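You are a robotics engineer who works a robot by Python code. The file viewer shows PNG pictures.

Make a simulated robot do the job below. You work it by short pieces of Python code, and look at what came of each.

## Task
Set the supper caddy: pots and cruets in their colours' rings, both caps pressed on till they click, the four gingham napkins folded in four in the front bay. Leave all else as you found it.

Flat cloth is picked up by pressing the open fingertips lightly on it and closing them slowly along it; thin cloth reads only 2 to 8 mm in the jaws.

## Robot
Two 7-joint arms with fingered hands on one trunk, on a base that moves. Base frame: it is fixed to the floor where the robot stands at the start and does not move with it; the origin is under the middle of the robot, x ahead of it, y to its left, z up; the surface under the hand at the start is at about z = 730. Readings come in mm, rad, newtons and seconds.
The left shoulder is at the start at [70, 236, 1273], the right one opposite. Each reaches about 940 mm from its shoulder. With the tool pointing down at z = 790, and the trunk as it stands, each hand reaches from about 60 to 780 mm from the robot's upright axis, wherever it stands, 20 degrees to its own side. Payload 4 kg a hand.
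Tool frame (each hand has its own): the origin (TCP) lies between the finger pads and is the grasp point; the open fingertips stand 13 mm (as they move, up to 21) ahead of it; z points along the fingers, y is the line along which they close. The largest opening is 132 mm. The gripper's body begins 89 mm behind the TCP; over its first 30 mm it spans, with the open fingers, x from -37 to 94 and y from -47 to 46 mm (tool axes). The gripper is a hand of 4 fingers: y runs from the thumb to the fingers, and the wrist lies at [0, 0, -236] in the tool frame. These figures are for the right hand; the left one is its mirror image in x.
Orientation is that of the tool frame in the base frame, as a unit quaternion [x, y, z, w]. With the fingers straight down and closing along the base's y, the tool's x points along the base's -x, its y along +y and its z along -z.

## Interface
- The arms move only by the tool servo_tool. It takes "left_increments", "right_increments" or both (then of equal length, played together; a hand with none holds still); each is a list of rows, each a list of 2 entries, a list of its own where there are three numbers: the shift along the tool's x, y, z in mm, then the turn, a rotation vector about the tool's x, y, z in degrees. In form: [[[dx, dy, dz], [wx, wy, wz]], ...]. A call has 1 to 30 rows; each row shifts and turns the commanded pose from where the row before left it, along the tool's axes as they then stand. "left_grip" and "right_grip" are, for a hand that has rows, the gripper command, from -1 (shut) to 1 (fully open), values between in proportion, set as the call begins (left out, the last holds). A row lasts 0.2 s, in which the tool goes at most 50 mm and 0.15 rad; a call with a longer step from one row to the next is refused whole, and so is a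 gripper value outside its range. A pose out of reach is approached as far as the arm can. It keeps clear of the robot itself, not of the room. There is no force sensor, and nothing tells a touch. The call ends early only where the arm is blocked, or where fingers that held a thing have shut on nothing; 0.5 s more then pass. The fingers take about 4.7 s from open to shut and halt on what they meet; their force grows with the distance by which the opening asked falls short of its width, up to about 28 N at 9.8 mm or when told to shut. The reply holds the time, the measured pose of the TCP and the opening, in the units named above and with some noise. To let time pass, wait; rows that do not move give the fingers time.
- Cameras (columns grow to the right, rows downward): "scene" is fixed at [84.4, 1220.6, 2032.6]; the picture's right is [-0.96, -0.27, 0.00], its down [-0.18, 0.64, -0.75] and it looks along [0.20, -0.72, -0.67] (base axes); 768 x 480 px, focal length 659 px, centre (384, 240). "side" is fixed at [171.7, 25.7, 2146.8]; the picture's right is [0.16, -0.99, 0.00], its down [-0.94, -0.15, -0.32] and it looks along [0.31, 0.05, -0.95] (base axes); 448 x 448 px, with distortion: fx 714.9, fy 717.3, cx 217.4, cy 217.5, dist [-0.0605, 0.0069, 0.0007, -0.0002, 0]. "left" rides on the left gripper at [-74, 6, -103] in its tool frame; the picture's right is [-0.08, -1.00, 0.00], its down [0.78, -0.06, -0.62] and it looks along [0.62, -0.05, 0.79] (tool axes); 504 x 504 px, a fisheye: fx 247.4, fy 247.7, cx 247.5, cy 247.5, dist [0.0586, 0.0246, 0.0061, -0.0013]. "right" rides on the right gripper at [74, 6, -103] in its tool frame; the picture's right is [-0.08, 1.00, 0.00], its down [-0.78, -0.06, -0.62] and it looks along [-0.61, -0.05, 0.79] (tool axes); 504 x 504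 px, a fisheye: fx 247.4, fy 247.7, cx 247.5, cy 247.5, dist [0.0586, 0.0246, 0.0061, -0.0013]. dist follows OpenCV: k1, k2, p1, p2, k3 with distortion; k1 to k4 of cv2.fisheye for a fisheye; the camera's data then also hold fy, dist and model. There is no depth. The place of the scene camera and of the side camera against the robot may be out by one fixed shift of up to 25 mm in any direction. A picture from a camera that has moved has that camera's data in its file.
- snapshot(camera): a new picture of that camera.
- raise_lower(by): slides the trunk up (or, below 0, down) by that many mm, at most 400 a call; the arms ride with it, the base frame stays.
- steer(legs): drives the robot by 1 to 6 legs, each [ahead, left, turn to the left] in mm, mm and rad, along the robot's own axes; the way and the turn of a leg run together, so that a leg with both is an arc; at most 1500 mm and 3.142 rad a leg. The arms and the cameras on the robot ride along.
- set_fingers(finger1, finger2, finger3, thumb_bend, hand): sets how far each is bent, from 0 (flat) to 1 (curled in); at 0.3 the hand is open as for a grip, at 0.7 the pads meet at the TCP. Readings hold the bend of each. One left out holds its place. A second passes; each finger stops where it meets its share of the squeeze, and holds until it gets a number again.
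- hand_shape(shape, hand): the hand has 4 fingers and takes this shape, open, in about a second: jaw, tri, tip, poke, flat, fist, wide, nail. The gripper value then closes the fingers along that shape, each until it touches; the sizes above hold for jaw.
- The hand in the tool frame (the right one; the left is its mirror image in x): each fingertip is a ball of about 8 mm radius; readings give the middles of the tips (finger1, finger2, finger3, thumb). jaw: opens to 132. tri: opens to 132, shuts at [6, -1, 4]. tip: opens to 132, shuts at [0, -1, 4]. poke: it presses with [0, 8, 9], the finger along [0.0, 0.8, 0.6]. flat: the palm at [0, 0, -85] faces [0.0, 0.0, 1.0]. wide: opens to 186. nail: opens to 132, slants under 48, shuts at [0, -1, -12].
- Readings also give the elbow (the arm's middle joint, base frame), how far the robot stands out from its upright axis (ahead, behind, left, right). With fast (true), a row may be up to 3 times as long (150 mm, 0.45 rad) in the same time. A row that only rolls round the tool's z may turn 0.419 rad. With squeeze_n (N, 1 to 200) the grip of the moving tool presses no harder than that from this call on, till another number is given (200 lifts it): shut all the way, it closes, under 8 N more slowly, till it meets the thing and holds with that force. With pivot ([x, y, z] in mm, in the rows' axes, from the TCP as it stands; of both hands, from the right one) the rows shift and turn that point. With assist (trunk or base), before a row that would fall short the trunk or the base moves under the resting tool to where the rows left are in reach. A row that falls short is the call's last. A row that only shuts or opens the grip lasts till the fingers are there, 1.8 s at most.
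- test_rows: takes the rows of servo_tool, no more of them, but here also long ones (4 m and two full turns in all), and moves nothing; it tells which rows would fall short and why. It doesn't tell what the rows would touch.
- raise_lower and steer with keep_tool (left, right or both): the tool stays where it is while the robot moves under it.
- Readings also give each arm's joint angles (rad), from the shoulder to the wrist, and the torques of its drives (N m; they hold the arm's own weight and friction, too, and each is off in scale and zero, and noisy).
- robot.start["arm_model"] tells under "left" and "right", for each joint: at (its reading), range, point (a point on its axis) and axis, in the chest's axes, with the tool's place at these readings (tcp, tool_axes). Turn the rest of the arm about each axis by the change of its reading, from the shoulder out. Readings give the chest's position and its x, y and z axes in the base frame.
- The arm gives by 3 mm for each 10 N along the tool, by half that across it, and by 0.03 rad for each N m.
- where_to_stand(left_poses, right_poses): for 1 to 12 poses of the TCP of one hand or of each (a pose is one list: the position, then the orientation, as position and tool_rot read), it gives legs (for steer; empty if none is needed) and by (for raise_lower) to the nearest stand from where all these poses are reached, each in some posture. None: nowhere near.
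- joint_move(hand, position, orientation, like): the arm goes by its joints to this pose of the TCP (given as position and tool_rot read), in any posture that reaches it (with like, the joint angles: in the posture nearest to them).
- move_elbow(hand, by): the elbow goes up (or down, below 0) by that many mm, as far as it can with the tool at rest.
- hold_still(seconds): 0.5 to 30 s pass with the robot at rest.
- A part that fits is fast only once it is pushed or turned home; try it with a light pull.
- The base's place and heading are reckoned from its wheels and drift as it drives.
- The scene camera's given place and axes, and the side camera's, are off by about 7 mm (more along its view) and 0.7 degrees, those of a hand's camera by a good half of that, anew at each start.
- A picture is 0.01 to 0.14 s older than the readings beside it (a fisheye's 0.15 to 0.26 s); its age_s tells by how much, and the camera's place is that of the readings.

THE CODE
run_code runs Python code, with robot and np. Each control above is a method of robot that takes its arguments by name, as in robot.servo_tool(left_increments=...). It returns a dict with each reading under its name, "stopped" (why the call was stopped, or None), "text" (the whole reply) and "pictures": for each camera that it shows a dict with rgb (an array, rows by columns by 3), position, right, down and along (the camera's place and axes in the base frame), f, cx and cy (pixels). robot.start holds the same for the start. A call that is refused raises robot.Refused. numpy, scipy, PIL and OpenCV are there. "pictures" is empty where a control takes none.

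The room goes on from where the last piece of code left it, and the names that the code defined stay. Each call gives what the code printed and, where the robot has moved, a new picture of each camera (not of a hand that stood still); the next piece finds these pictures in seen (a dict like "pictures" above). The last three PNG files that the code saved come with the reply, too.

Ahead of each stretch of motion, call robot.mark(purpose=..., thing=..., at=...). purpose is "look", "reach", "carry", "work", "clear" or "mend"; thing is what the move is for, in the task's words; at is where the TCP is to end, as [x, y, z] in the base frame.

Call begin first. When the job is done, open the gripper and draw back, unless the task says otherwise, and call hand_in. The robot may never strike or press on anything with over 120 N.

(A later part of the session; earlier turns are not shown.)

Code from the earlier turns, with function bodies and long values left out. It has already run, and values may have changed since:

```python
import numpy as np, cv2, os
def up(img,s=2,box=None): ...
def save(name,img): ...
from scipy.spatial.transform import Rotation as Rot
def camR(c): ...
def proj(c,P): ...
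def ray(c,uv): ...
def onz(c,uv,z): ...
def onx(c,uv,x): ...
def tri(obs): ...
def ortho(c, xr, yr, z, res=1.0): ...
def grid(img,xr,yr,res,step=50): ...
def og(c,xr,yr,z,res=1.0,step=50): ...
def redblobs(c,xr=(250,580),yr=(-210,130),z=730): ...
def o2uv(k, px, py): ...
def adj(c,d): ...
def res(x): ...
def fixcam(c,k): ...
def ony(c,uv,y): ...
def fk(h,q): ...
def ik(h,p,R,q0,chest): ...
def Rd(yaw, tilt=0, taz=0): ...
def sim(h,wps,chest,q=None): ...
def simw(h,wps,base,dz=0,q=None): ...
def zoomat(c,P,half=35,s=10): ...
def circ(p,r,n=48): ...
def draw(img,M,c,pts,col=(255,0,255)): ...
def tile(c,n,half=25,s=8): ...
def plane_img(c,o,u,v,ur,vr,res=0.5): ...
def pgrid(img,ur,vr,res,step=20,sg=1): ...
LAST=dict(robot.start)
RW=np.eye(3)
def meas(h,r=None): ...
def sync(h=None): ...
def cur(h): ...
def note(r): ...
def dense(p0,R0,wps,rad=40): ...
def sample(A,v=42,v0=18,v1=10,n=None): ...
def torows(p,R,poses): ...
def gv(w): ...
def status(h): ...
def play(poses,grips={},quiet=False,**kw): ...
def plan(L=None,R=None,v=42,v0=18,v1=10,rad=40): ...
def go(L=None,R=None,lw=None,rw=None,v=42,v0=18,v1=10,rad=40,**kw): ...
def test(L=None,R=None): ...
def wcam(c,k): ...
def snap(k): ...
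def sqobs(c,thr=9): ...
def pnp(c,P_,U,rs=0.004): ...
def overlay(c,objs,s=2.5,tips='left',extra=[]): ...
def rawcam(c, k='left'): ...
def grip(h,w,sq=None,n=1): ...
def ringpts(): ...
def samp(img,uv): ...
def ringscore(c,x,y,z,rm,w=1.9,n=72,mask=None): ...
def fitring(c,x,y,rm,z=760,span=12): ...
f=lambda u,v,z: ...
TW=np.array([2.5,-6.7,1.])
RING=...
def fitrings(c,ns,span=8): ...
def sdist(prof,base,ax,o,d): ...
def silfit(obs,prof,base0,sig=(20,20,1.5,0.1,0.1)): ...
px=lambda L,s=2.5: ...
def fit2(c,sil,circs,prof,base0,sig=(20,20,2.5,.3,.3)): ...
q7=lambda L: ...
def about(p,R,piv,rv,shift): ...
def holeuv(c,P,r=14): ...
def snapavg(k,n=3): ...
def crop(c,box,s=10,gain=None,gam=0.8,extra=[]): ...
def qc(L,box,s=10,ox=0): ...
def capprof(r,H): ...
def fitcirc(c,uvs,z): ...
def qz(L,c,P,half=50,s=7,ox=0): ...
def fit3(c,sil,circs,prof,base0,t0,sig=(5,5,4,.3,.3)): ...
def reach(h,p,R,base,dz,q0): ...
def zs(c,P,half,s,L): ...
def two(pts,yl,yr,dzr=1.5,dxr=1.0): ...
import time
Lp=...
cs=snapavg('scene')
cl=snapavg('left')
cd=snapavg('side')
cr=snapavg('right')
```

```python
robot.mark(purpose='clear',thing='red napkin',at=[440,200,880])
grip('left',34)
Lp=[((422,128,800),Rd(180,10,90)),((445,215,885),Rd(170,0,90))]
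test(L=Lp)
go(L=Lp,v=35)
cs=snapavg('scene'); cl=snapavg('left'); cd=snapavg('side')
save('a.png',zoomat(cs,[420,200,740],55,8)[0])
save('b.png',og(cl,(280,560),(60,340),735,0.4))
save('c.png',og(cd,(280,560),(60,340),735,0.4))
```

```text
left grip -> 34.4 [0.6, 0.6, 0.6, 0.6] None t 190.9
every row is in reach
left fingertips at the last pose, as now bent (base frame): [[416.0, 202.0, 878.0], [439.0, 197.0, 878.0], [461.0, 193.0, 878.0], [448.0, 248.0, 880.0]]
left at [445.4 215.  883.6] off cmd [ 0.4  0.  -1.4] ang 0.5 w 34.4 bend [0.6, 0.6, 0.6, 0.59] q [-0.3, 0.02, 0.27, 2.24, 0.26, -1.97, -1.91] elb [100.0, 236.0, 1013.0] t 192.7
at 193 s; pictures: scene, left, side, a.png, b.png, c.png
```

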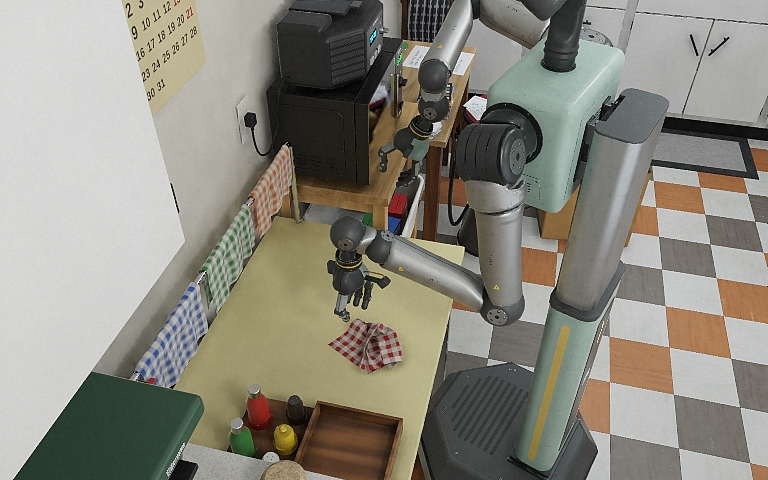

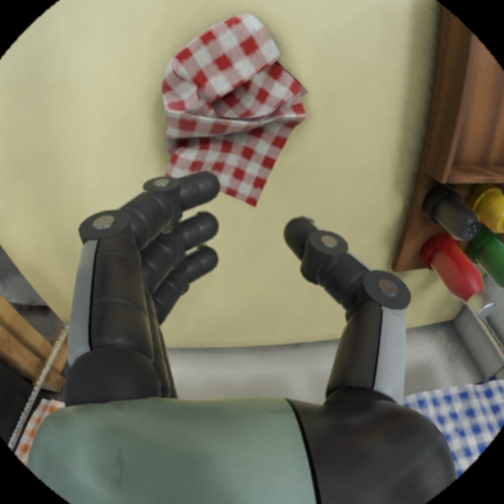

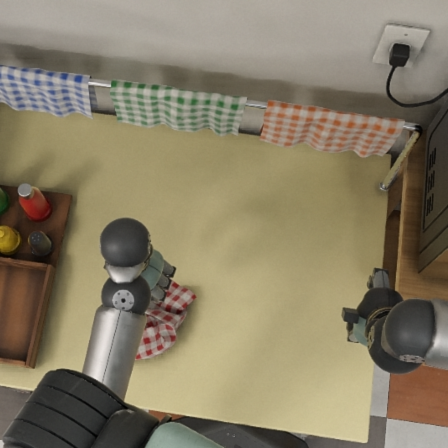

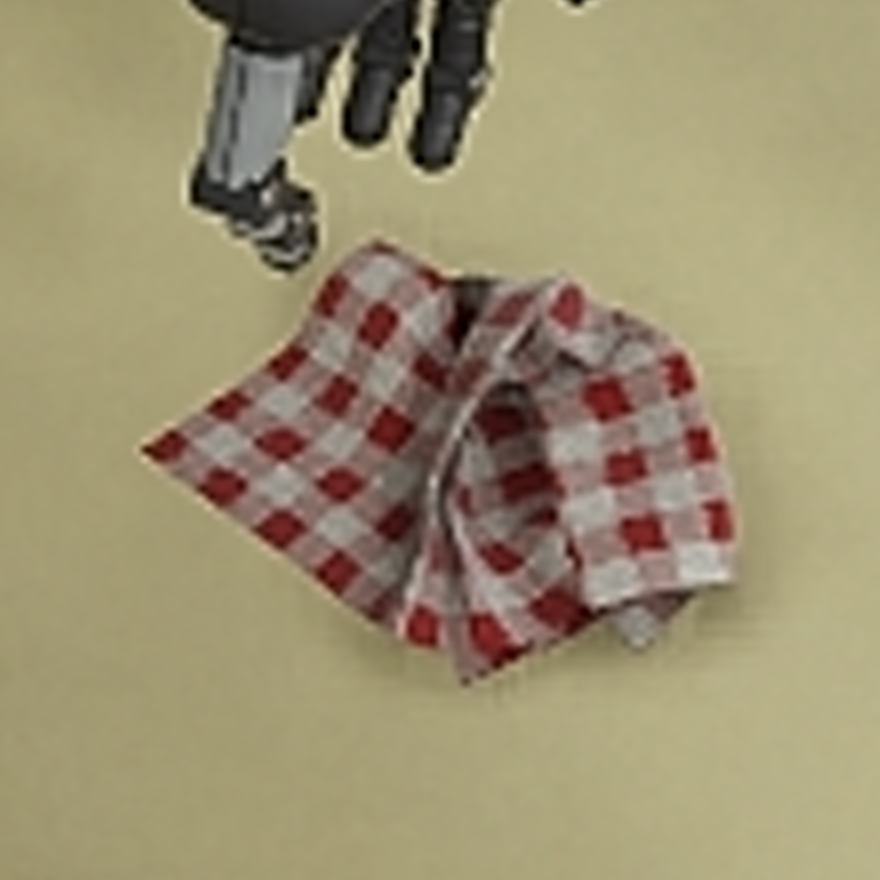

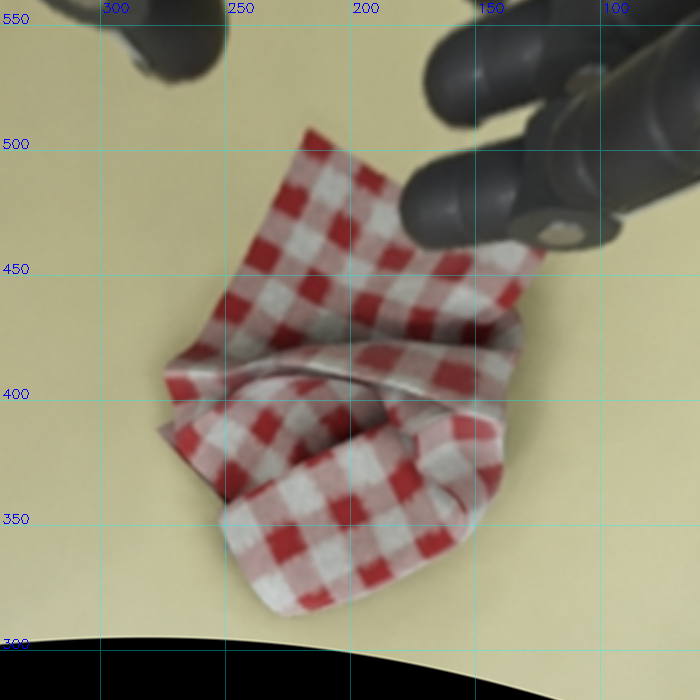

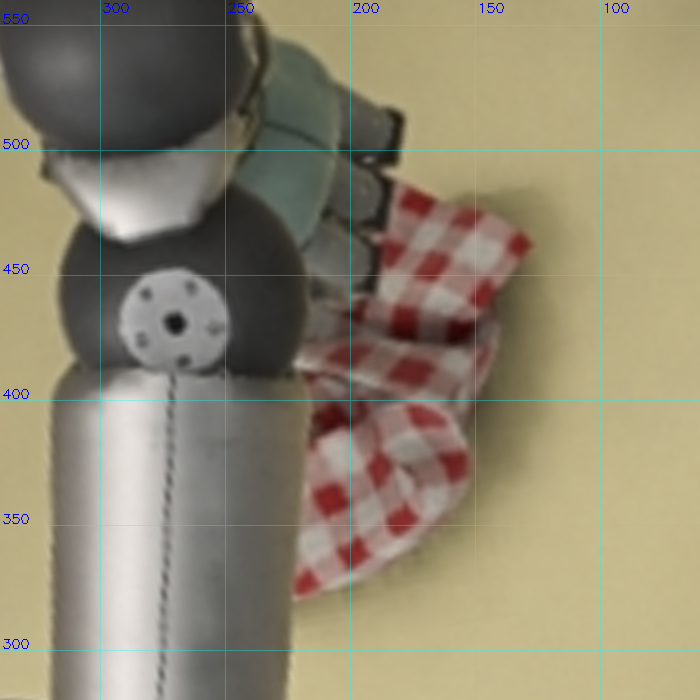

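```python
QL=[np.array(robot.start['left_joint angles']),np.array([-0.3,0.02,0.27,2.24,0.26,-1.9,-1.9]),np.array([1.0,0.9,-1.2,1.5,-0.8,-0.3,-0.5]),np.array([1.6,0.5,-1.9,1.5,-1.0,-0.5,1.0])]
QR=[np.array(robot.start['right_joint angles']),np.array([-0.3,0.02,0.27,2.24,0.26,-1.9,1.5]),np.array([1.0,0.9,-1.2,1.5,-0.8,-0.3,0.0]),np.array([1.7,0.33,-1.9,2.2,-1.2,-0.5,-1.5])]
def best(h,p,R,base,dz):
    Rb=Rot.from_euler('z',base[2],degrees=True).as_matrix(); tb=np.array([base[0],base[1],0.]); chest=np.array([3,0,1273.+dz])
    b=None
    for qq in (QL if h=='left' else QR):
        q,e,el=ik(h,Rb.T@(np.array(p,float)-tb),Rb.T@R,qq.copy(),chest)
        if b is None or e<b[1]-1: b=(q,e,Rb@el+tb)
        if e<1.5: break
    return b
def poses(th):
    P={}
    for n,yc,x in (('or',-68,761),('gr',205,755),('bl',485,748)):
        P[n+'L']=('left',(x,yc+85,1020),Rd(90,th,0)); P[n+'R']=('right',(x,yc-85,1020),Rd(90,th,0))
    P['orLup']=('left',(720,17,1170),Rd(90,th,0)); P['blRup']=('right',(720,400,1170),Rd(90,th,0))
    P['redR']=('right',(495,210,742),Rd(0))
    P['TL']=('left',(430,220,750),Rd(0,10,90)); P['TR']=('right',(250,220,750),Rd(0,10,90)); P['TRup']=('right',(250,360,870),Rd(0))
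    P['ovL']=('left',(228,280,728),Rd(-90,45,0)); P['ovR']=('right',(228,280,728),Rd(-90,45,0))
    P['bayL']=('left',(305,520,765),Rd(-90,15,0)); P['bayLup']=('left',(330,520,1030),Rd(-90,30,0))
    P['bayR']=('right',(305,520,765),Rd(-90,15,0))
    return P
t0=time.time()
for th in (30,45):
  P=poses(th); print(th,' '.join('%6s'%k for k in P))
  for base in ((50,100,0),(50,150,0),(50,200,0),(50,200,-8),(50,150,8),(50,200,12)):
    for dz in (0,-120):
        print('  ',' '.join('%6.0f'%best(*v,base,dz)[1] for v in P.values()),base,dz)
print(time.time()-t0)
```

```text
30    orL    orR    grL    grR    blL    blR  orLup  blRup   redR     TL     TR   TRup    ovL    ovR   bayL bayLup   bayR
        0      0      0      0      0     85      0     91      0      0      0     65      0      0      0     55    109 (50, 100, 0) 0
        0      0      0      0      0     96      0    106      0      0      0     67      7     44      4     45    123 (50, 100, 0) -120
        0      0      0      0      0     53      0     59      0      0      0     37      0      0      0     90     70 (50, 150, 0) 0
        3      0      0      0      0     65     10     76      0      0      0     37      0     53     31     76     85 (50, 150, 0) -120
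       13      0      0      0      0     22     18     28      0      0      0     11      0      0      0    121     30 (50, 200, 0) 0
       30      0      0      0      0     35     37     47      0      0      0      8      0     58     54    103     47 (50, 200, 0) -120
        0      0      0      0      0     62      0     63      0      0      0     33      0      0      0    128     48 (50, 200, -8) 0
        0      0      0      0      0     70      8     77      0      0      0     32      0      0     64    112     66 (50, 200, -8) -120
       26      0      0      0      0      6     22     25      0      0      0     12      0      0      0     78     49 (50, 150, 8) 0
       36      0      0      0      0     31     40     46      0      0      0     10      0     68     19     65     63 (50, 150, 8) -120
       75      0      0      0      0      0     70      0      0      0      0      0      0      0      0     93      0 (50, 200, 12) 0
       82      0      0      0      0      0     83      2      0      0      6      0      0     80     27     77     12 (50, 200, 12) -120
45    orL    orR    grL    grR    blL    blR  orLup  blRup   redR     TL     TR   TRup    ovL    ovR   bayL bayLup   bayR
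        0      0      0      0      0     53      0     72      0      0      0     65      0      0      0     55    109 (50, 100, 0) 0
        0      0      0      0      0     70      0     84      0      0      0     67      7     44      4     45    123 (50, 100, 0) -120
        0      0      0      0      0     17      0     39      0      0      0     37      0      0      0     90     70 (50, 150, 0) 0
        0      0      0      0      0     40      0     51      0      0      0     37      0     53     31     76     85 (50, 150, 0) -120
        0      0      0      0      0      0      0      6      0      0      0     11      0      0      0    121     30 (50, 200, 0) 0
        0      0      0      0      0      8      9     20      0      0      0      8      0     58     54    103     47 (50, 200, 0) -120
        0      0      0      0      0     26      0     41      0      0      0     33      0      0      0    128     48 (50, 200, -8) 0
        0      0      0      0      0     45      0     52      0      0      0     32      0      0     64    112     66 (50, 200, -8) -120
        0      0      0      0      0      0      0      4      0      0      0     12      0      0      0     78     49 (50, 150, 8) 0
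        5      0      0      0      0      1     10     20      0      0      0     10      0     68     19     65     63 (50, 150, 8) -120
       39      0      0      0      0      0     48      0      0      0      0      0      0      0      0     93      0 (50, 200, 12) 0
       55      0      0      0      0      0     57      0      0      0      6      0      0     80     27     77     12 (50, 200, 12) -120
31.742970943450928
at 193 s; pictures: none, as the robot has not moved
```

```python
def poses(th):
    P={}
    for n,yc,x in (('or',-68,761),('bl',485,748)):
        P[n+'L']=('left',(x,yc+88,1020),Rd(90,th,0)); P[n+'R']=('right',(x,yc-88,1020),Rd(90,th,0))
    P['orLup']=('left',(715,30,1165),Rd(90,th,0)); P['blRup']=('right',(705,385,1165),Rd(90,th,0))
    P['redR']=('right',(495,210,742),Rd(0))
    P['TL']=('left',(430,130,750),Rd(0,10,90)); P['TR']=('right',(250,130,750),Rd(0,10,90)); P['TRup']=('right',(250,270,870),Rd(0))
    P['ovL']=('left',(228,200,728),Rd(-90,45,0))
    P['upL']=('left',(340,260,1000),Rd(-45,20,45)); P['upL2']=('left',(368,440,1020),Rd(0,15,90)); P['farL']=('left',(368,583,885),Rd(0,15,90)); P['bayL']=('left',(368,455,765),Rd(0,15,90))
    return P
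for th in (35,45):
  P=poses(th); print(th,' '.join('%6s'%k for k in P))
  for base in ((50,200,0),(50,215,0),(50,190,4),(50,170,6),(70,200,2)):
    for dz in (80,20):
        print('  ',' '.join('%6.0f'%best(*v,base,dz)[1] for v in P.values()),base,dz)
print(robot.where_to_stand(left_poses=[list(RW.T@(np.array(v[1])-TW))+list(Rot.from_matrix(v[2]).as_quat()) for v in P.values() if v[0]=='left'],right_poses=[list(RW.T@(np.array(v[1])-TW))+list(Rot.from_matrix(v[2]).as_quat()) for v in P.values() if v[0]=='right'])['text'])
```

```text
35    orL    orR    blL    blR  orLup  blRup   redR     TL     TR   TRup    ovL    upL   upL2   farL   bayL
        0      0      0      0      0      0      0      0      0      0      0      0      2      0      0 (50, 200, 0) 80
        0      0      0      3      0      4      0      0      0      0      0      0     16      0      0 (50, 200, 0) 20
        2      0      0      0      2      0      0      0      0      0      0      0      0      0      0 (50, 215, 0) 80
        4      0      0      0      6      0      0      0      0      0      0      0     13      0      0 (50, 215, 0) 20
        7      0      0      0      4      0      0      0      0      0      0      0      0      0      0 (50, 190, 4) 80
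       11      0      0      0      8      0      0      0      0      0      0      0      4      0      0 (50, 190, 4) 20
        5      0      0      0      1      0      0      0      0      0      0      0      0      0      0 (50, 170, 6) 80
       10      0      0      0      5      0      0      0      0      0      0      0      0      0      0 (50, 170, 6) 20
        0      0      0      0      0      0      0      0      0      0      0      0     10      0      0 (70, 200, 2) 80
        1      0      0      0      0      0      0      0      0      0      0      0     24      0      0 (70, 200, 2) 20
45    orL    orR    blL    blR  orLup  blRup   redR     TL     TR   TRup    ovL    upL   upL2   farL   bayL
        0      0      0      0      0      0      0      0      0      0      0      0      2      0      0 (50, 200, 0) 80
        0      0      0      0      0      0      0      0      0      0      0      0     16      0      0 (50, 200, 0) 20
        0      0      0      0      0      0      0      0      0      0      0      0      0      0      0 (50, 215, 0) 80
        0      0      0      0      0      0      0      0      0      0      0      0     13      0      0 (50, 215, 0) 20
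        0      0      0      0      0      0      0      0      0      0      0      0      0      0      0 (50, 190, 4) 80
        0      0      0      0      0      0      0      0      0      0      0      0      4      0      0 (50, 190, 4) 20
        0      0      0      0      0      0      0      0      0      0      0      0      0      0      0 (50, 170, 6) 80
        0      0      0      0      0      0      0      0      0      0      0      0      0      0      0 (50, 170, 6) 20
        0      0      0      0      0      0      0      0      0      0      0      0     10      0      0 (70, 200, 2) 80
        0      0      0      0      0      0      0      0      0      0      0      0     24      0      0 (70, 200, 2) 20
legs: None
by: None
at 193 s; pictures: scene, side
```

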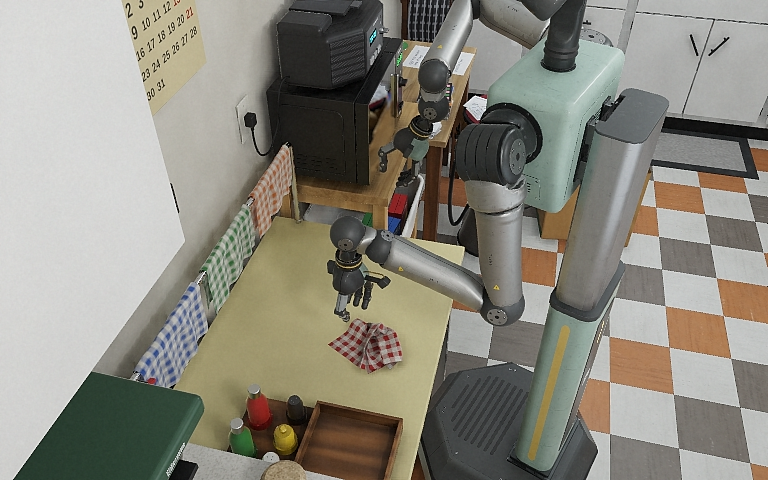

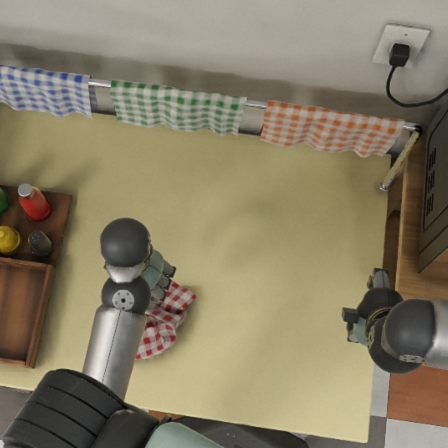

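```python
def wts(keys,P):
    a={}
    for h in ('left','right'):
        l=[[float(x) for x in list(RW.T@(np.array(P[k][1])-TW))+list(Rot.from_matrix(RW.T@P[k][2]).as_quat())] for k in keys if P[k][0]==h]
        if l: a[h+'_poses']=l
    r=robot.where_to_stand(**a); legs=r.get('legs'); out=None
    if legs is not None:
        x,y,th=LAST['robot x, y, heading']
        for a_,l_,t_ in legs:
            if abs(t_)<1e-6: dx,dy=a_,l_
            else:
                s,c=np.sin(t_)/t_,(1-np.cos(t_))/t_; dx,dy=s*a_-c*l_,c*a_+s*l_
            x+=np.cos(th)*dx-np.sin(th)*dy; y+=np.sin(th)*dx+np.cos(th)*dy; th+=t_
        out=(round(x),round(y),round(np.degrees(th),1))
    print(keys,'->',out,legs,r.get('by'))
wts(['orL','orR','orLup'],P); wts(['blL','blR','blRup'],P); wts(['orL','orR','blL','blR'],P); wts(['orL','orR','blL','blR','orLup','blRup'],P)
wts(['redR','TL','TR','TRup','ovL','upL','upL2','farL','bayL'],P)
wts(['orL','orR','orLup','redR','TL','TR','TRup','ovL','upL','upL2','farL','bayL'],P)
wts(['blL','blR','blRup','redR','TL','TR','TRup','ovL','upL','upL2','farL','bayL'],P)
```

```text
['orL', 'orR', 'orLup'] -> (46, 66, np.float64(-18.3)) [[0.0, 75.0, 0.0]] -100.0
['blL', 'blR', 'blRup'] -> (117, 280, np.float64(-3.3)) [[0.0, 300.0, 0.0], [0.0, 0.0, 0.262]] 0.0
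['orL', 'orR', 'blL', 'blR'] -> (93, 209, np.float64(-3.3)) [[0.0, 225.0, 0.0], [0.0, 0.0, 0.262]] -100.0
['orL', 'orR', 'blL', 'blR', 'orLup', 'blRup'] -> (93, 209, np.float64(-3.3)) [[0.0, 225.0, 0.0], [0.0, 0.0, 0.262]] 100.0
['redR', 'TL', 'TR', 'TRup', 'ovL', 'upL', 'upL2', 'farL', 'bayL'] -> None None None
['orL', 'orR', 'orLup', 'redR', 'TL', 'TR', 'TRup', 'ovL', 'upL', 'upL2', 'farL', 'bayL'] -> None None None
['blL', 'blR', 'blRup', 'redR', 'TL', 'TR', 'TRup', 'ovL', 'upL', 'upL2', 'farL', 'bayL'] -> None None None
at 193 s; pictures: scene, side
```

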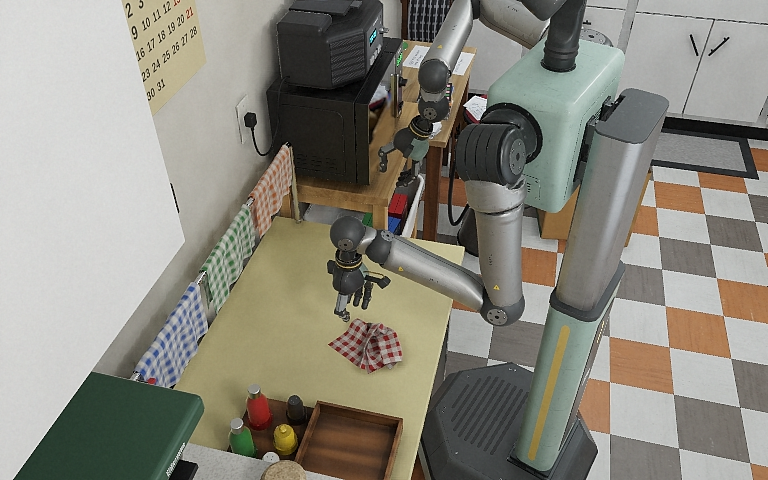

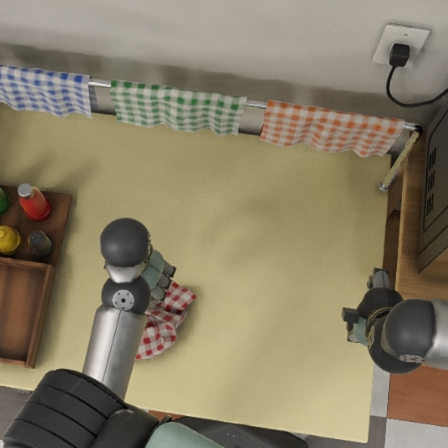

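```python
for k in ['redR','TL','TR','TRup','ovL','upL','upL2','farL','bayL']: wts([k],P)
for k in ['TL','TR','TRup','ovL','upL','upL2','farL','bayL']: wts(['orL','orR','blL','blR',k],P)
```

```text
['redR'] -> (70, 137, np.float64(-18.3)) [[0.0, 150.0, 0.0]] -200.0
['TL'] -> (23, -5, np.float64(-18.3)) [] 0.0
['TR'] -> (23, -5, np.float64(-18.3)) [] 0.0
['TRup'] -> (70, 137, np.float64(-18.3)) [[0.0, 150.0, 0.0]] 100.0
['ovL'] -> (23, -5, np.float64(-18.3)) [] 0.0
['upL'] -> (-48, 19, np.float64(-18.3)) [[-75.0, 0.0, 0.0]] 100.0
['upL2'] -> (23, -5, np.float64(-18.3)) [] 0.0
['farL'] -> (23, -5, np.float64(-18.3)) [] 0.0
['bayL'] -> (23, -5, np.float64(-18.3)) [] 0.0
['orL', 'orR', 'blL', 'blR', 'TL'] -> (93, 209, np.float64(-3.3)) [[0.0, 225.0, 0.0], [0.0, 0.0, 0.262]] -100.0
['orL', 'orR', 'blL', 'blR', 'TR'] -> (93, 209, np.float64(-3.3)) [[0.0, 225.0, 0.0], [0.0, 0.0, 0.262]] -100.0
['orL', 'orR', 'blL', 'blR', 'TRup'] -> (93, 209, np.float64(-3.3)) [[0.0, 225.0, 0.0], [0.0, 0.0, 0.262]] 0.0
['orL', 'orR', 'blL', 'blR', 'ovL'] -> (22, 232, np.float64(-3.3)) [[-75.0, 225.0, 0.0], [0.0, 0.0, 0.262]] 0.0
['orL', 'orR', 'blL', 'blR', 'upL'] -> None None None
['orL', 'orR', 'blL', 'blR', 'upL2'] -> (141, 114, np.float64(11.7)) [[75.0, 150.0, 0.0], [0.0, 0.0, 0.524]] -300.0
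['orL', 'orR', 'blL', 'blR', 'farL'] -> (93, 209, np.float64(-3.3)) [[0.0, 225.0, 0.0], [0.0, 0.0, 0.262]] 0.0
['orL', 'orR', 'blL', 'blR', 'bayL'] -> (93, 209, np.float64(-3.3)) [[0.0, 225.0, 0.0], [0.0, 0.0, 0.262]] -100.0
at 193 s; pictures: scene, side
```

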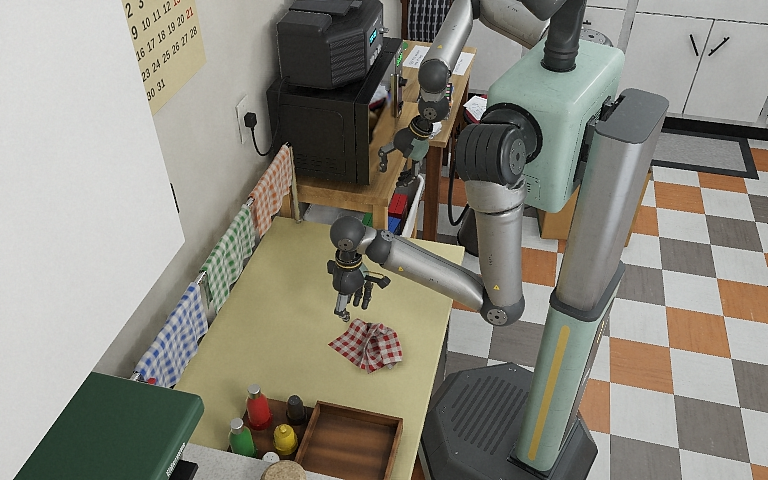

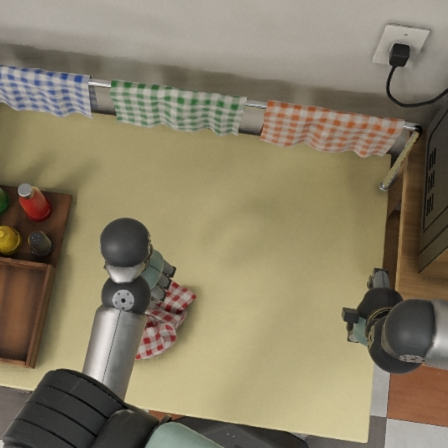

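```python
cl0=cl; cr0=snapavg('right')
robot.mark(purpose='reach',thing='red napkin',at=[484,183,1010])
r=note(robot.steer(legs=[[-32,209,0.32]])); sync()
print(r['text'][:500]); print(LAST['robot x, y, heading'],LAST['chest position']); status('left'); status('right')
cs=snapavg('scene'); cl=snapavg('left'); cd=snapavg('side'); cr=snapavg('right')
print(RING)
```

```text
clock: 194.8
left_position: [349.5, 558.2, 882.0]
left_tool_rot: [0.997, 0.078, -0.003, 0.0]
left_gripper_width: 34.4
left_shape: jaw
left_bend: [0.6, 0.6, 0.6, 0.59]
left_fingertips: [[-22.8, 24.7, 5.1], [-0.5, 24.6, 4.8], [22.9, 25.1, 5.4], [0.7, -27.4, 2.6]]
left_joint angles: [-0.302, 0.024, 0.265, 2.244, 0.257, -1.972, -1.906]
left_joint torques: [3.94, 2.11, 0.47, 6.66, 0.02, 0.02, 0.18]
left_elbow: [20.0, 461.8, 1012.9]
right_position: [477.5, 189.6, 1009.3]
right_tool_rot: [0.793, -0.569
[25.9, 210.8, 0.009] [28.5, 212.3, 1353.1]
left at [352.  551.5 883. ] off cmd [0. 0. 0.] ang 0.0 w 34.4 bend [0.6, 0.6, 0.6, 0.59] q [-0.3, 0.02, 0.26, 2.24, 0.26, -1.97, -1.91] elb [20.0, 462.0, 1013.0] t 194.8
right at [ 480.   182.9 1010.3] off cmd [0. 0. 0.] ang 0.0 w 35.2 bend [0.59, 0.59, 0.59, 0.6] q [1.71, 0.33, -1.91, 2.21, -1.24, -0.5, -0.06] elb [434.0, -108.0, 1391.0] t 194.8
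{'green': (582.4, 568.9, 24.8, 29), 'red': (583.3, 478.4, 24.8, 29), 'white': (503.9, 596, 20.8, 25), 'yellow': (505.8, 523.1, 23.8, 28), 'black': (507.6, 450.2, 20.8, 25)}
at 195 s; pictures: scene, right, left, side
```

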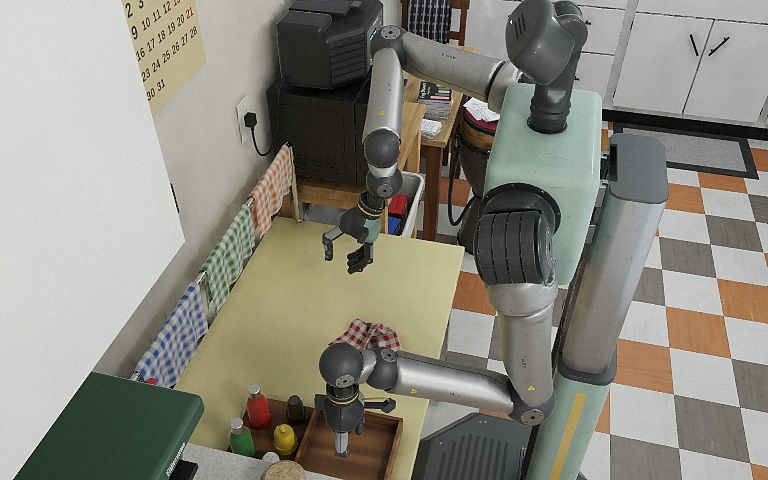

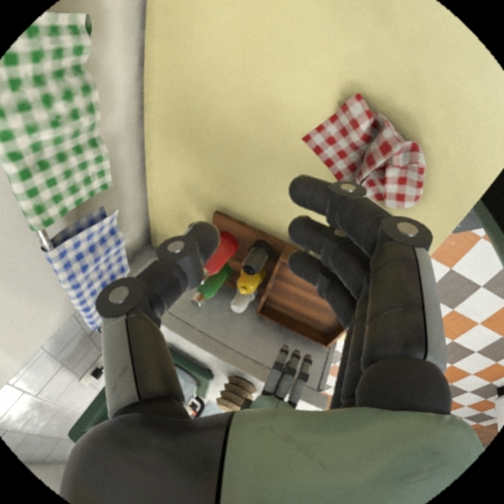

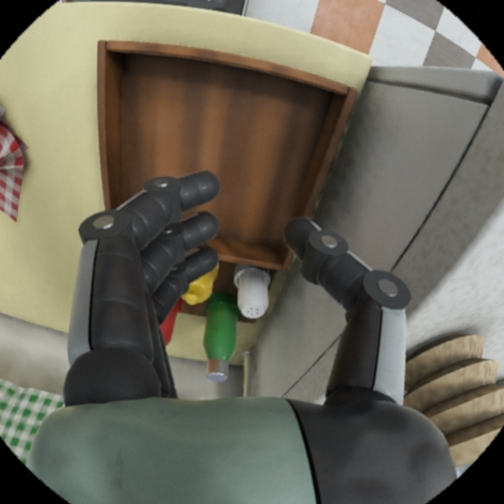

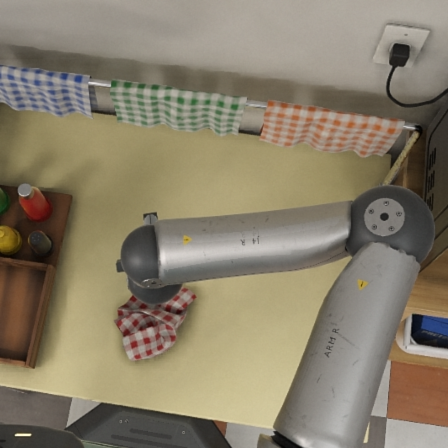

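```python
save('a.png',og(cl,(230,520),(380,670),777,0.35,step=20))
save('b.png',og(cr,(280,560),(60,340),730,0.4))
save('c.png',og(cs,(230,520),(380,670),777,0.35,step=20))
```

```text
at 195 s; pictures: a.png, b.png, c.png
```

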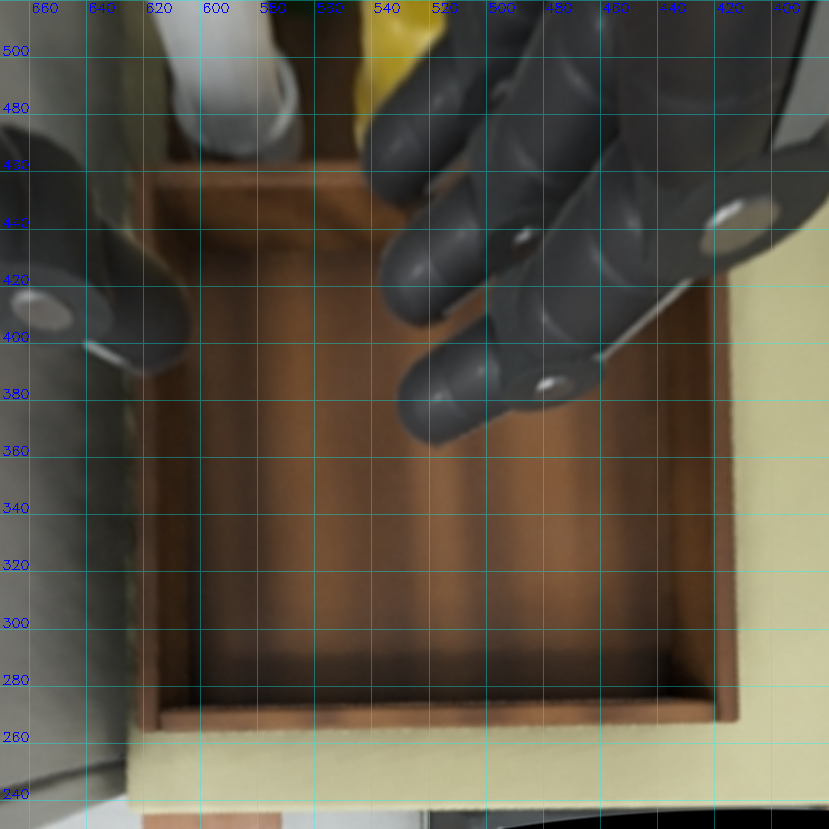

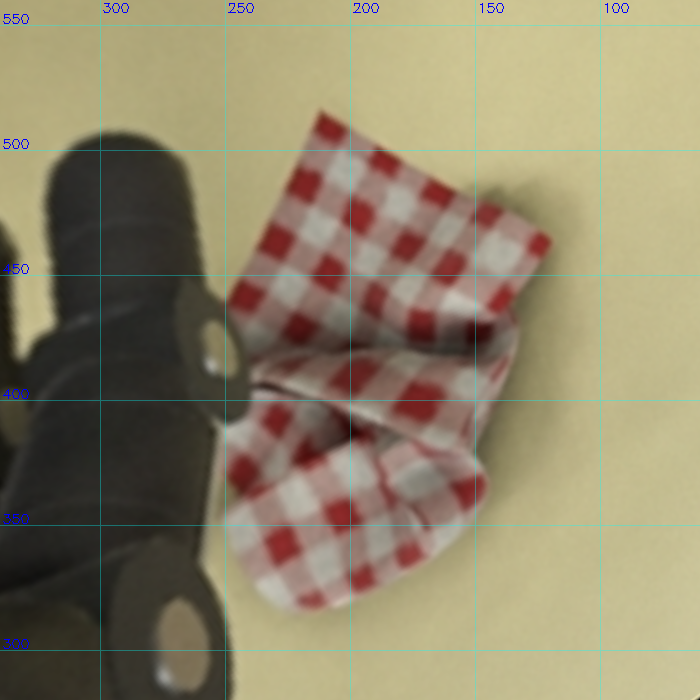

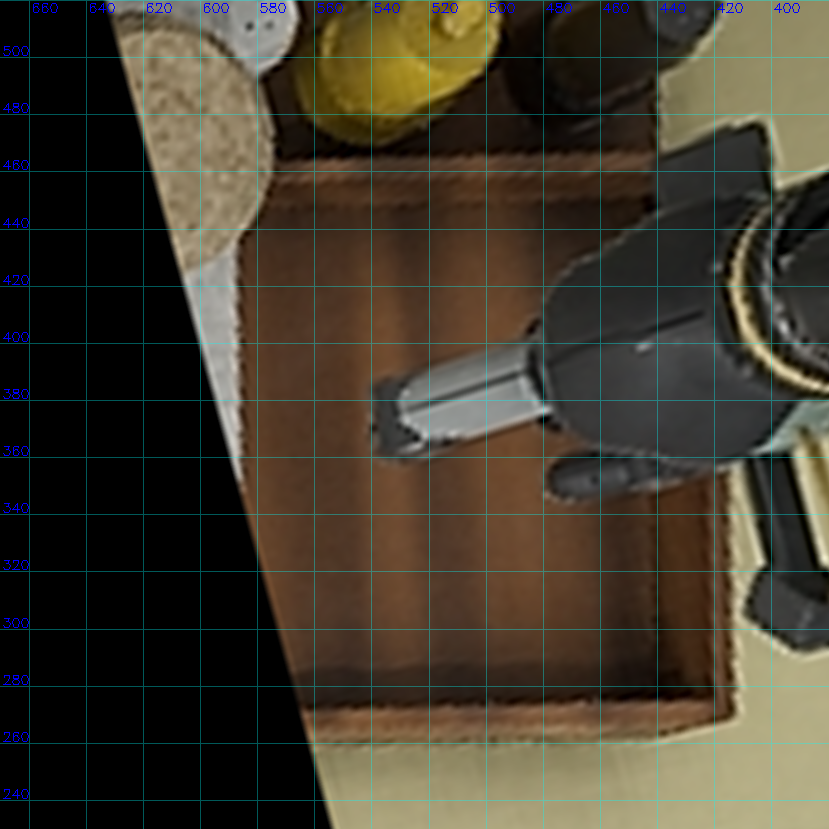

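```python
robot.mark(purpose='reach',thing='red napkin',at=[487,203,744])
r=note(robot.hand_shape(shape='tip',hand='right'))
print(r['right_fingertips'],r['right_bend'],r['right_gripper_width'],r['clock'])
print(r['text'][:1500])
```

```text
[[22.9, 99.3, -8.7], [-0.3, 72.9, 6.5], [-23.4, 99.3, -9.2], [-0.5, -73.8, 5.0]] [0.05, 0.31, 0.05, 0.3] 132.0 195.7
clock: 195.7
left_position: [350.0, 556.9, 882.5]
left_tool_rot: [0.997, 0.078, -0.003, -0.001]
left_gripper_width: 34.4
left_shape: jaw
left_bend: [0.6, 0.6, 0.6, 0.59]
left_fingertips: [[-22.8, 24.7, 5.1], [-0.5, 24.6, 4.8], [22.9, 25.1, 5.4], [0.7, -27.4, 2.6]]
left_joint angles: [-0.302, 0.024, 0.264, 2.244, 0.257, -1.972, -1.904]
left_joint torques: [3.53, 2.47, 0.83, 6.92, 0.05, 0.05, 0.11]
left_elbow: [20.0, 461.8, 1012.9]
right_position: [478.1, 188.0, 1009.0]
right_tool_rot: [0.793, -0.569, 0.126, -0.175]
right_gripper_width: 132.0
right_shape: tip
right_bend: [0.05, 0.31, 0.05, 0.3]
right_fingertips: [[22.9, 99.3, -8.7], [-0.3, 72.9, 6.5], [-23.4, 99.3, -9.2], [-0.5, -73.8, 5.0]]
right_joint angles: [1.712, 0.333, -1.906, 2.208, -1.236, -0.497, -0.056]
right_joint torques: [16.52, 0.14, 7.79, 0.71, 0.01, -0.41, 0.12]
right_elbow: [433.9, -109.0, 1391.0]
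trunk travel left (down, up): [-833.0, 107.0]
robot x, y, heading: [25.9, 210.8, 0.007]
stands out: [530.0, 290.0, 420.0, 390.0]
chest position: [28.8, 210.5, 1353.2]
chest axes: [[1.0, 0.006, -0.0024], [-0.006, 1.0, -0.0004], [0.0024, 0.0004, 1.0]]
at 196 s; pictures: scene, right, side
```

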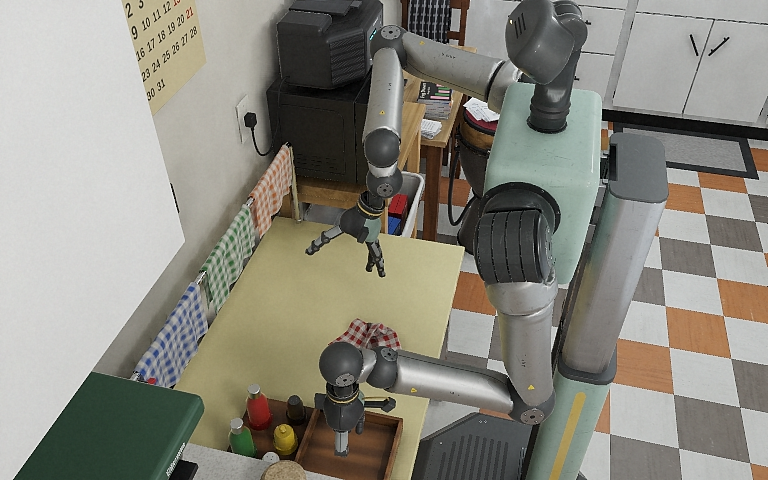

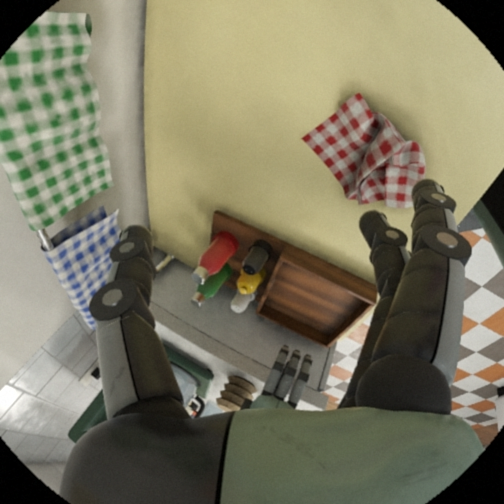

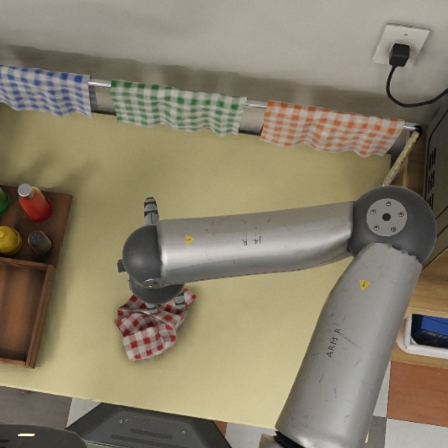

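```python
Rp=[((481,198,900),Rd(107,8,0)),((481,201,785),Rd(107,0,0))]
test(R=Rp)
go(R=Rp,rw=32)
print(LAST['right_fingertips'])
cr=snapavg('right')
save('a.png',og(cr,(400,560),(120,280),729,0.2,step=20))
```

```text
every row is in reach
right fingertips at the last pose, as now bent (base frame): [[391.0, 155.0, 793.0], [409.0, 185.0, 778.0], [378.0, 199.0, 793.0], [549.0, 228.0, 779.0]]
right at [481.6 200.4 785.2] off cmd [ 0.6 -0.6  0.2] ang 0.2 w 38.0 bend [0.02, 0.6, 0.02, 0.57] q [1.31, 0.09, -2.07, 1.41, -1.02, -0.18, -0.52] elb [430.0, -27.0, 1250.0] t 197.8
[[23.1, 101.7, -12.2], [0.3, 23.8, 5.0], [-23.2, 102.0, -12.6], [0.0, -31.7, 4.7]]
at 198 s; pictures: scene, right, side, a.png
```

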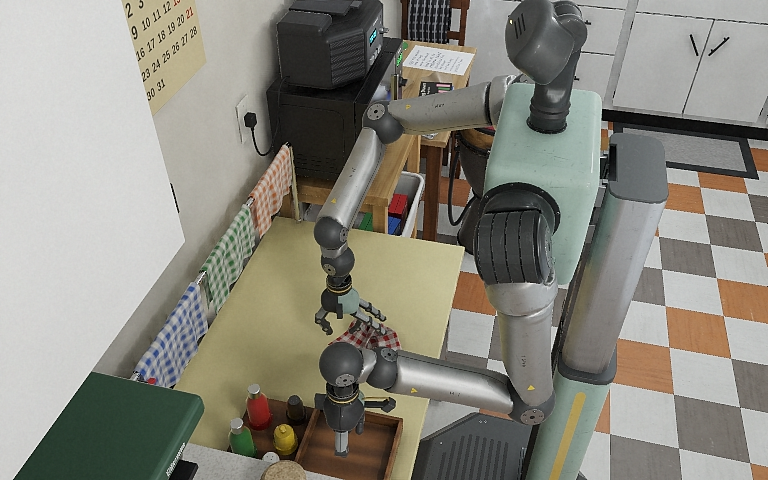

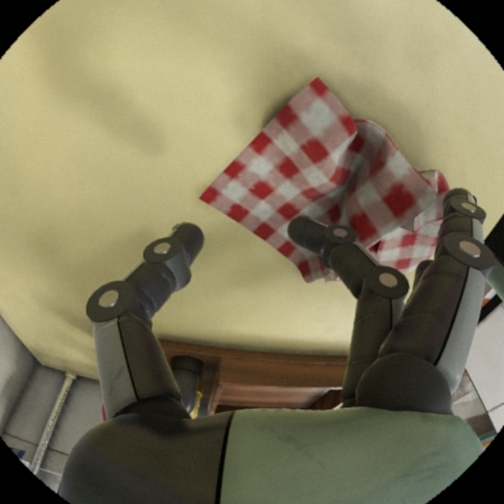

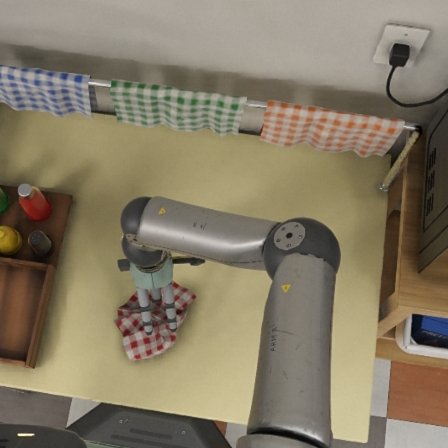

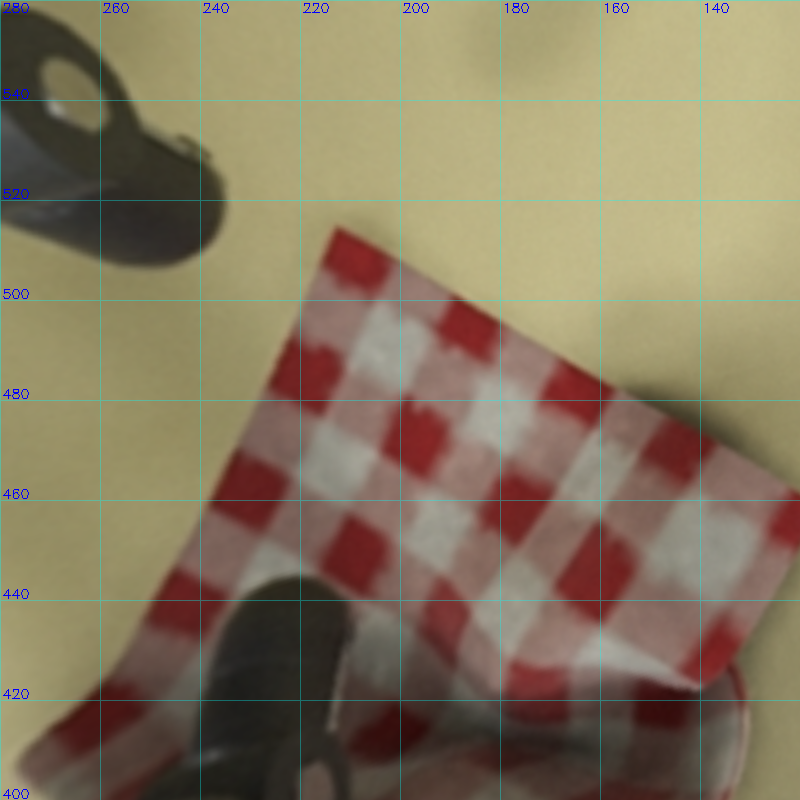

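```python
go(R=[((480,202,750),Rd(107,0,0)),((480,202,741.5),Rd(107,0,0))],v=14,v0=10,v1=4)
print(LAST['right_fingertips'],LAST['right_joint torques'])
cr=snapavg('right'); save('a.png',crop(cr,(150,120,350,320),4))
```

```text
right at [479.9 201.2 743.9] off cmd [-0.1 -0.8  2.4] ang 0.3 w 32.4 bend [0.0, 0.61, 0.01, 0.6] q [1.23, 0.05, -2.11, 1.29, -0.96, -0.18, -0.59] elb [421.0, -14.0, 1223.0] t 199.0
[[23.1, 101.7, -12.2], [0.1, 22.4, 4.7], [-23.2, 102.0, -12.6], [0.5, -26.0, 4.4]] [16.03, -3.03, 5.56, 0.74, 0.38, -0.07, 0.1]
at 199 s; pictures: scene, right, side, a.png
```

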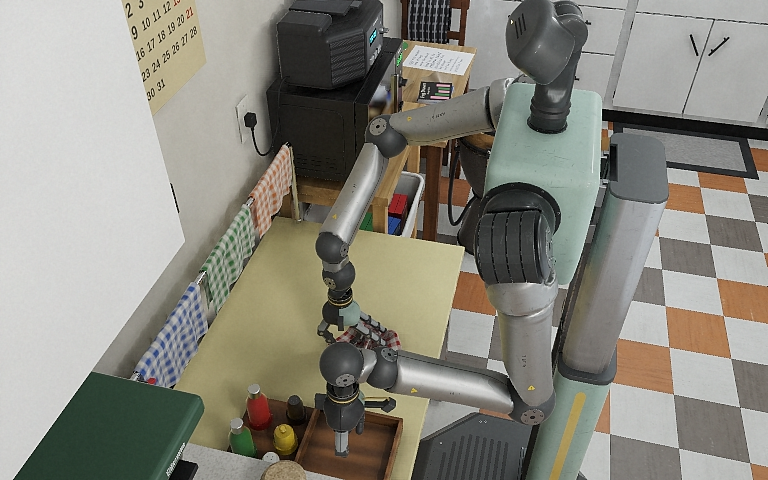

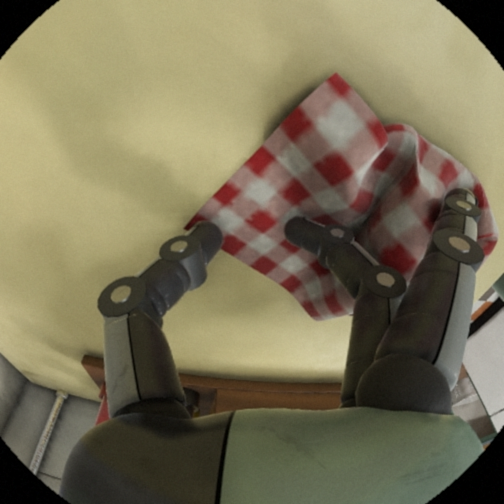

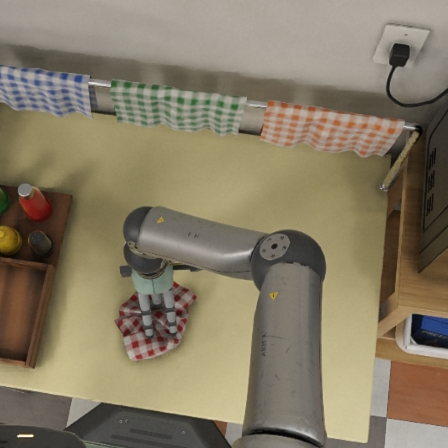

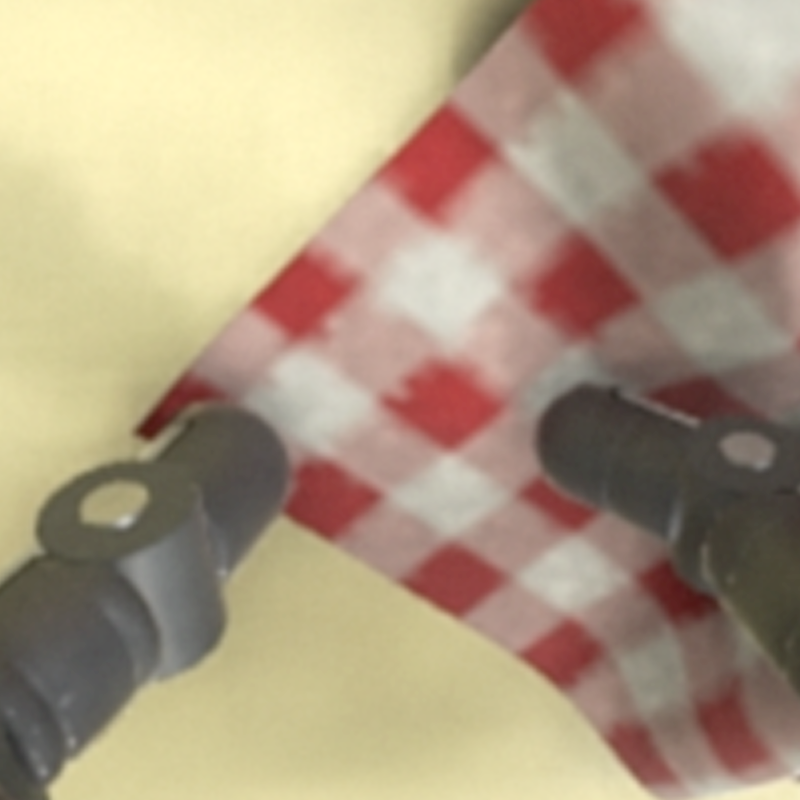

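```python
robot.mark(purpose='mend',thing='red napkin',at=[480,202,800])
grip('right',0,20)
cr=snapavg('right'); save('a.png',crop(cr,(150,120,350,320),4))
print(LAST['right_fingertips'])
```

```text
right grip -> 0.0 [0.14, 0.7, 0.13, 0.7] None t 201.5
[[23.1, 90.2, -1.6], [0.3, 8.0, 5.5], [-23.3, 90.1, -3.3], [-0.7, -7.8, 3.7]]
at 202 s; pictures: scene, right, side, a.png
```

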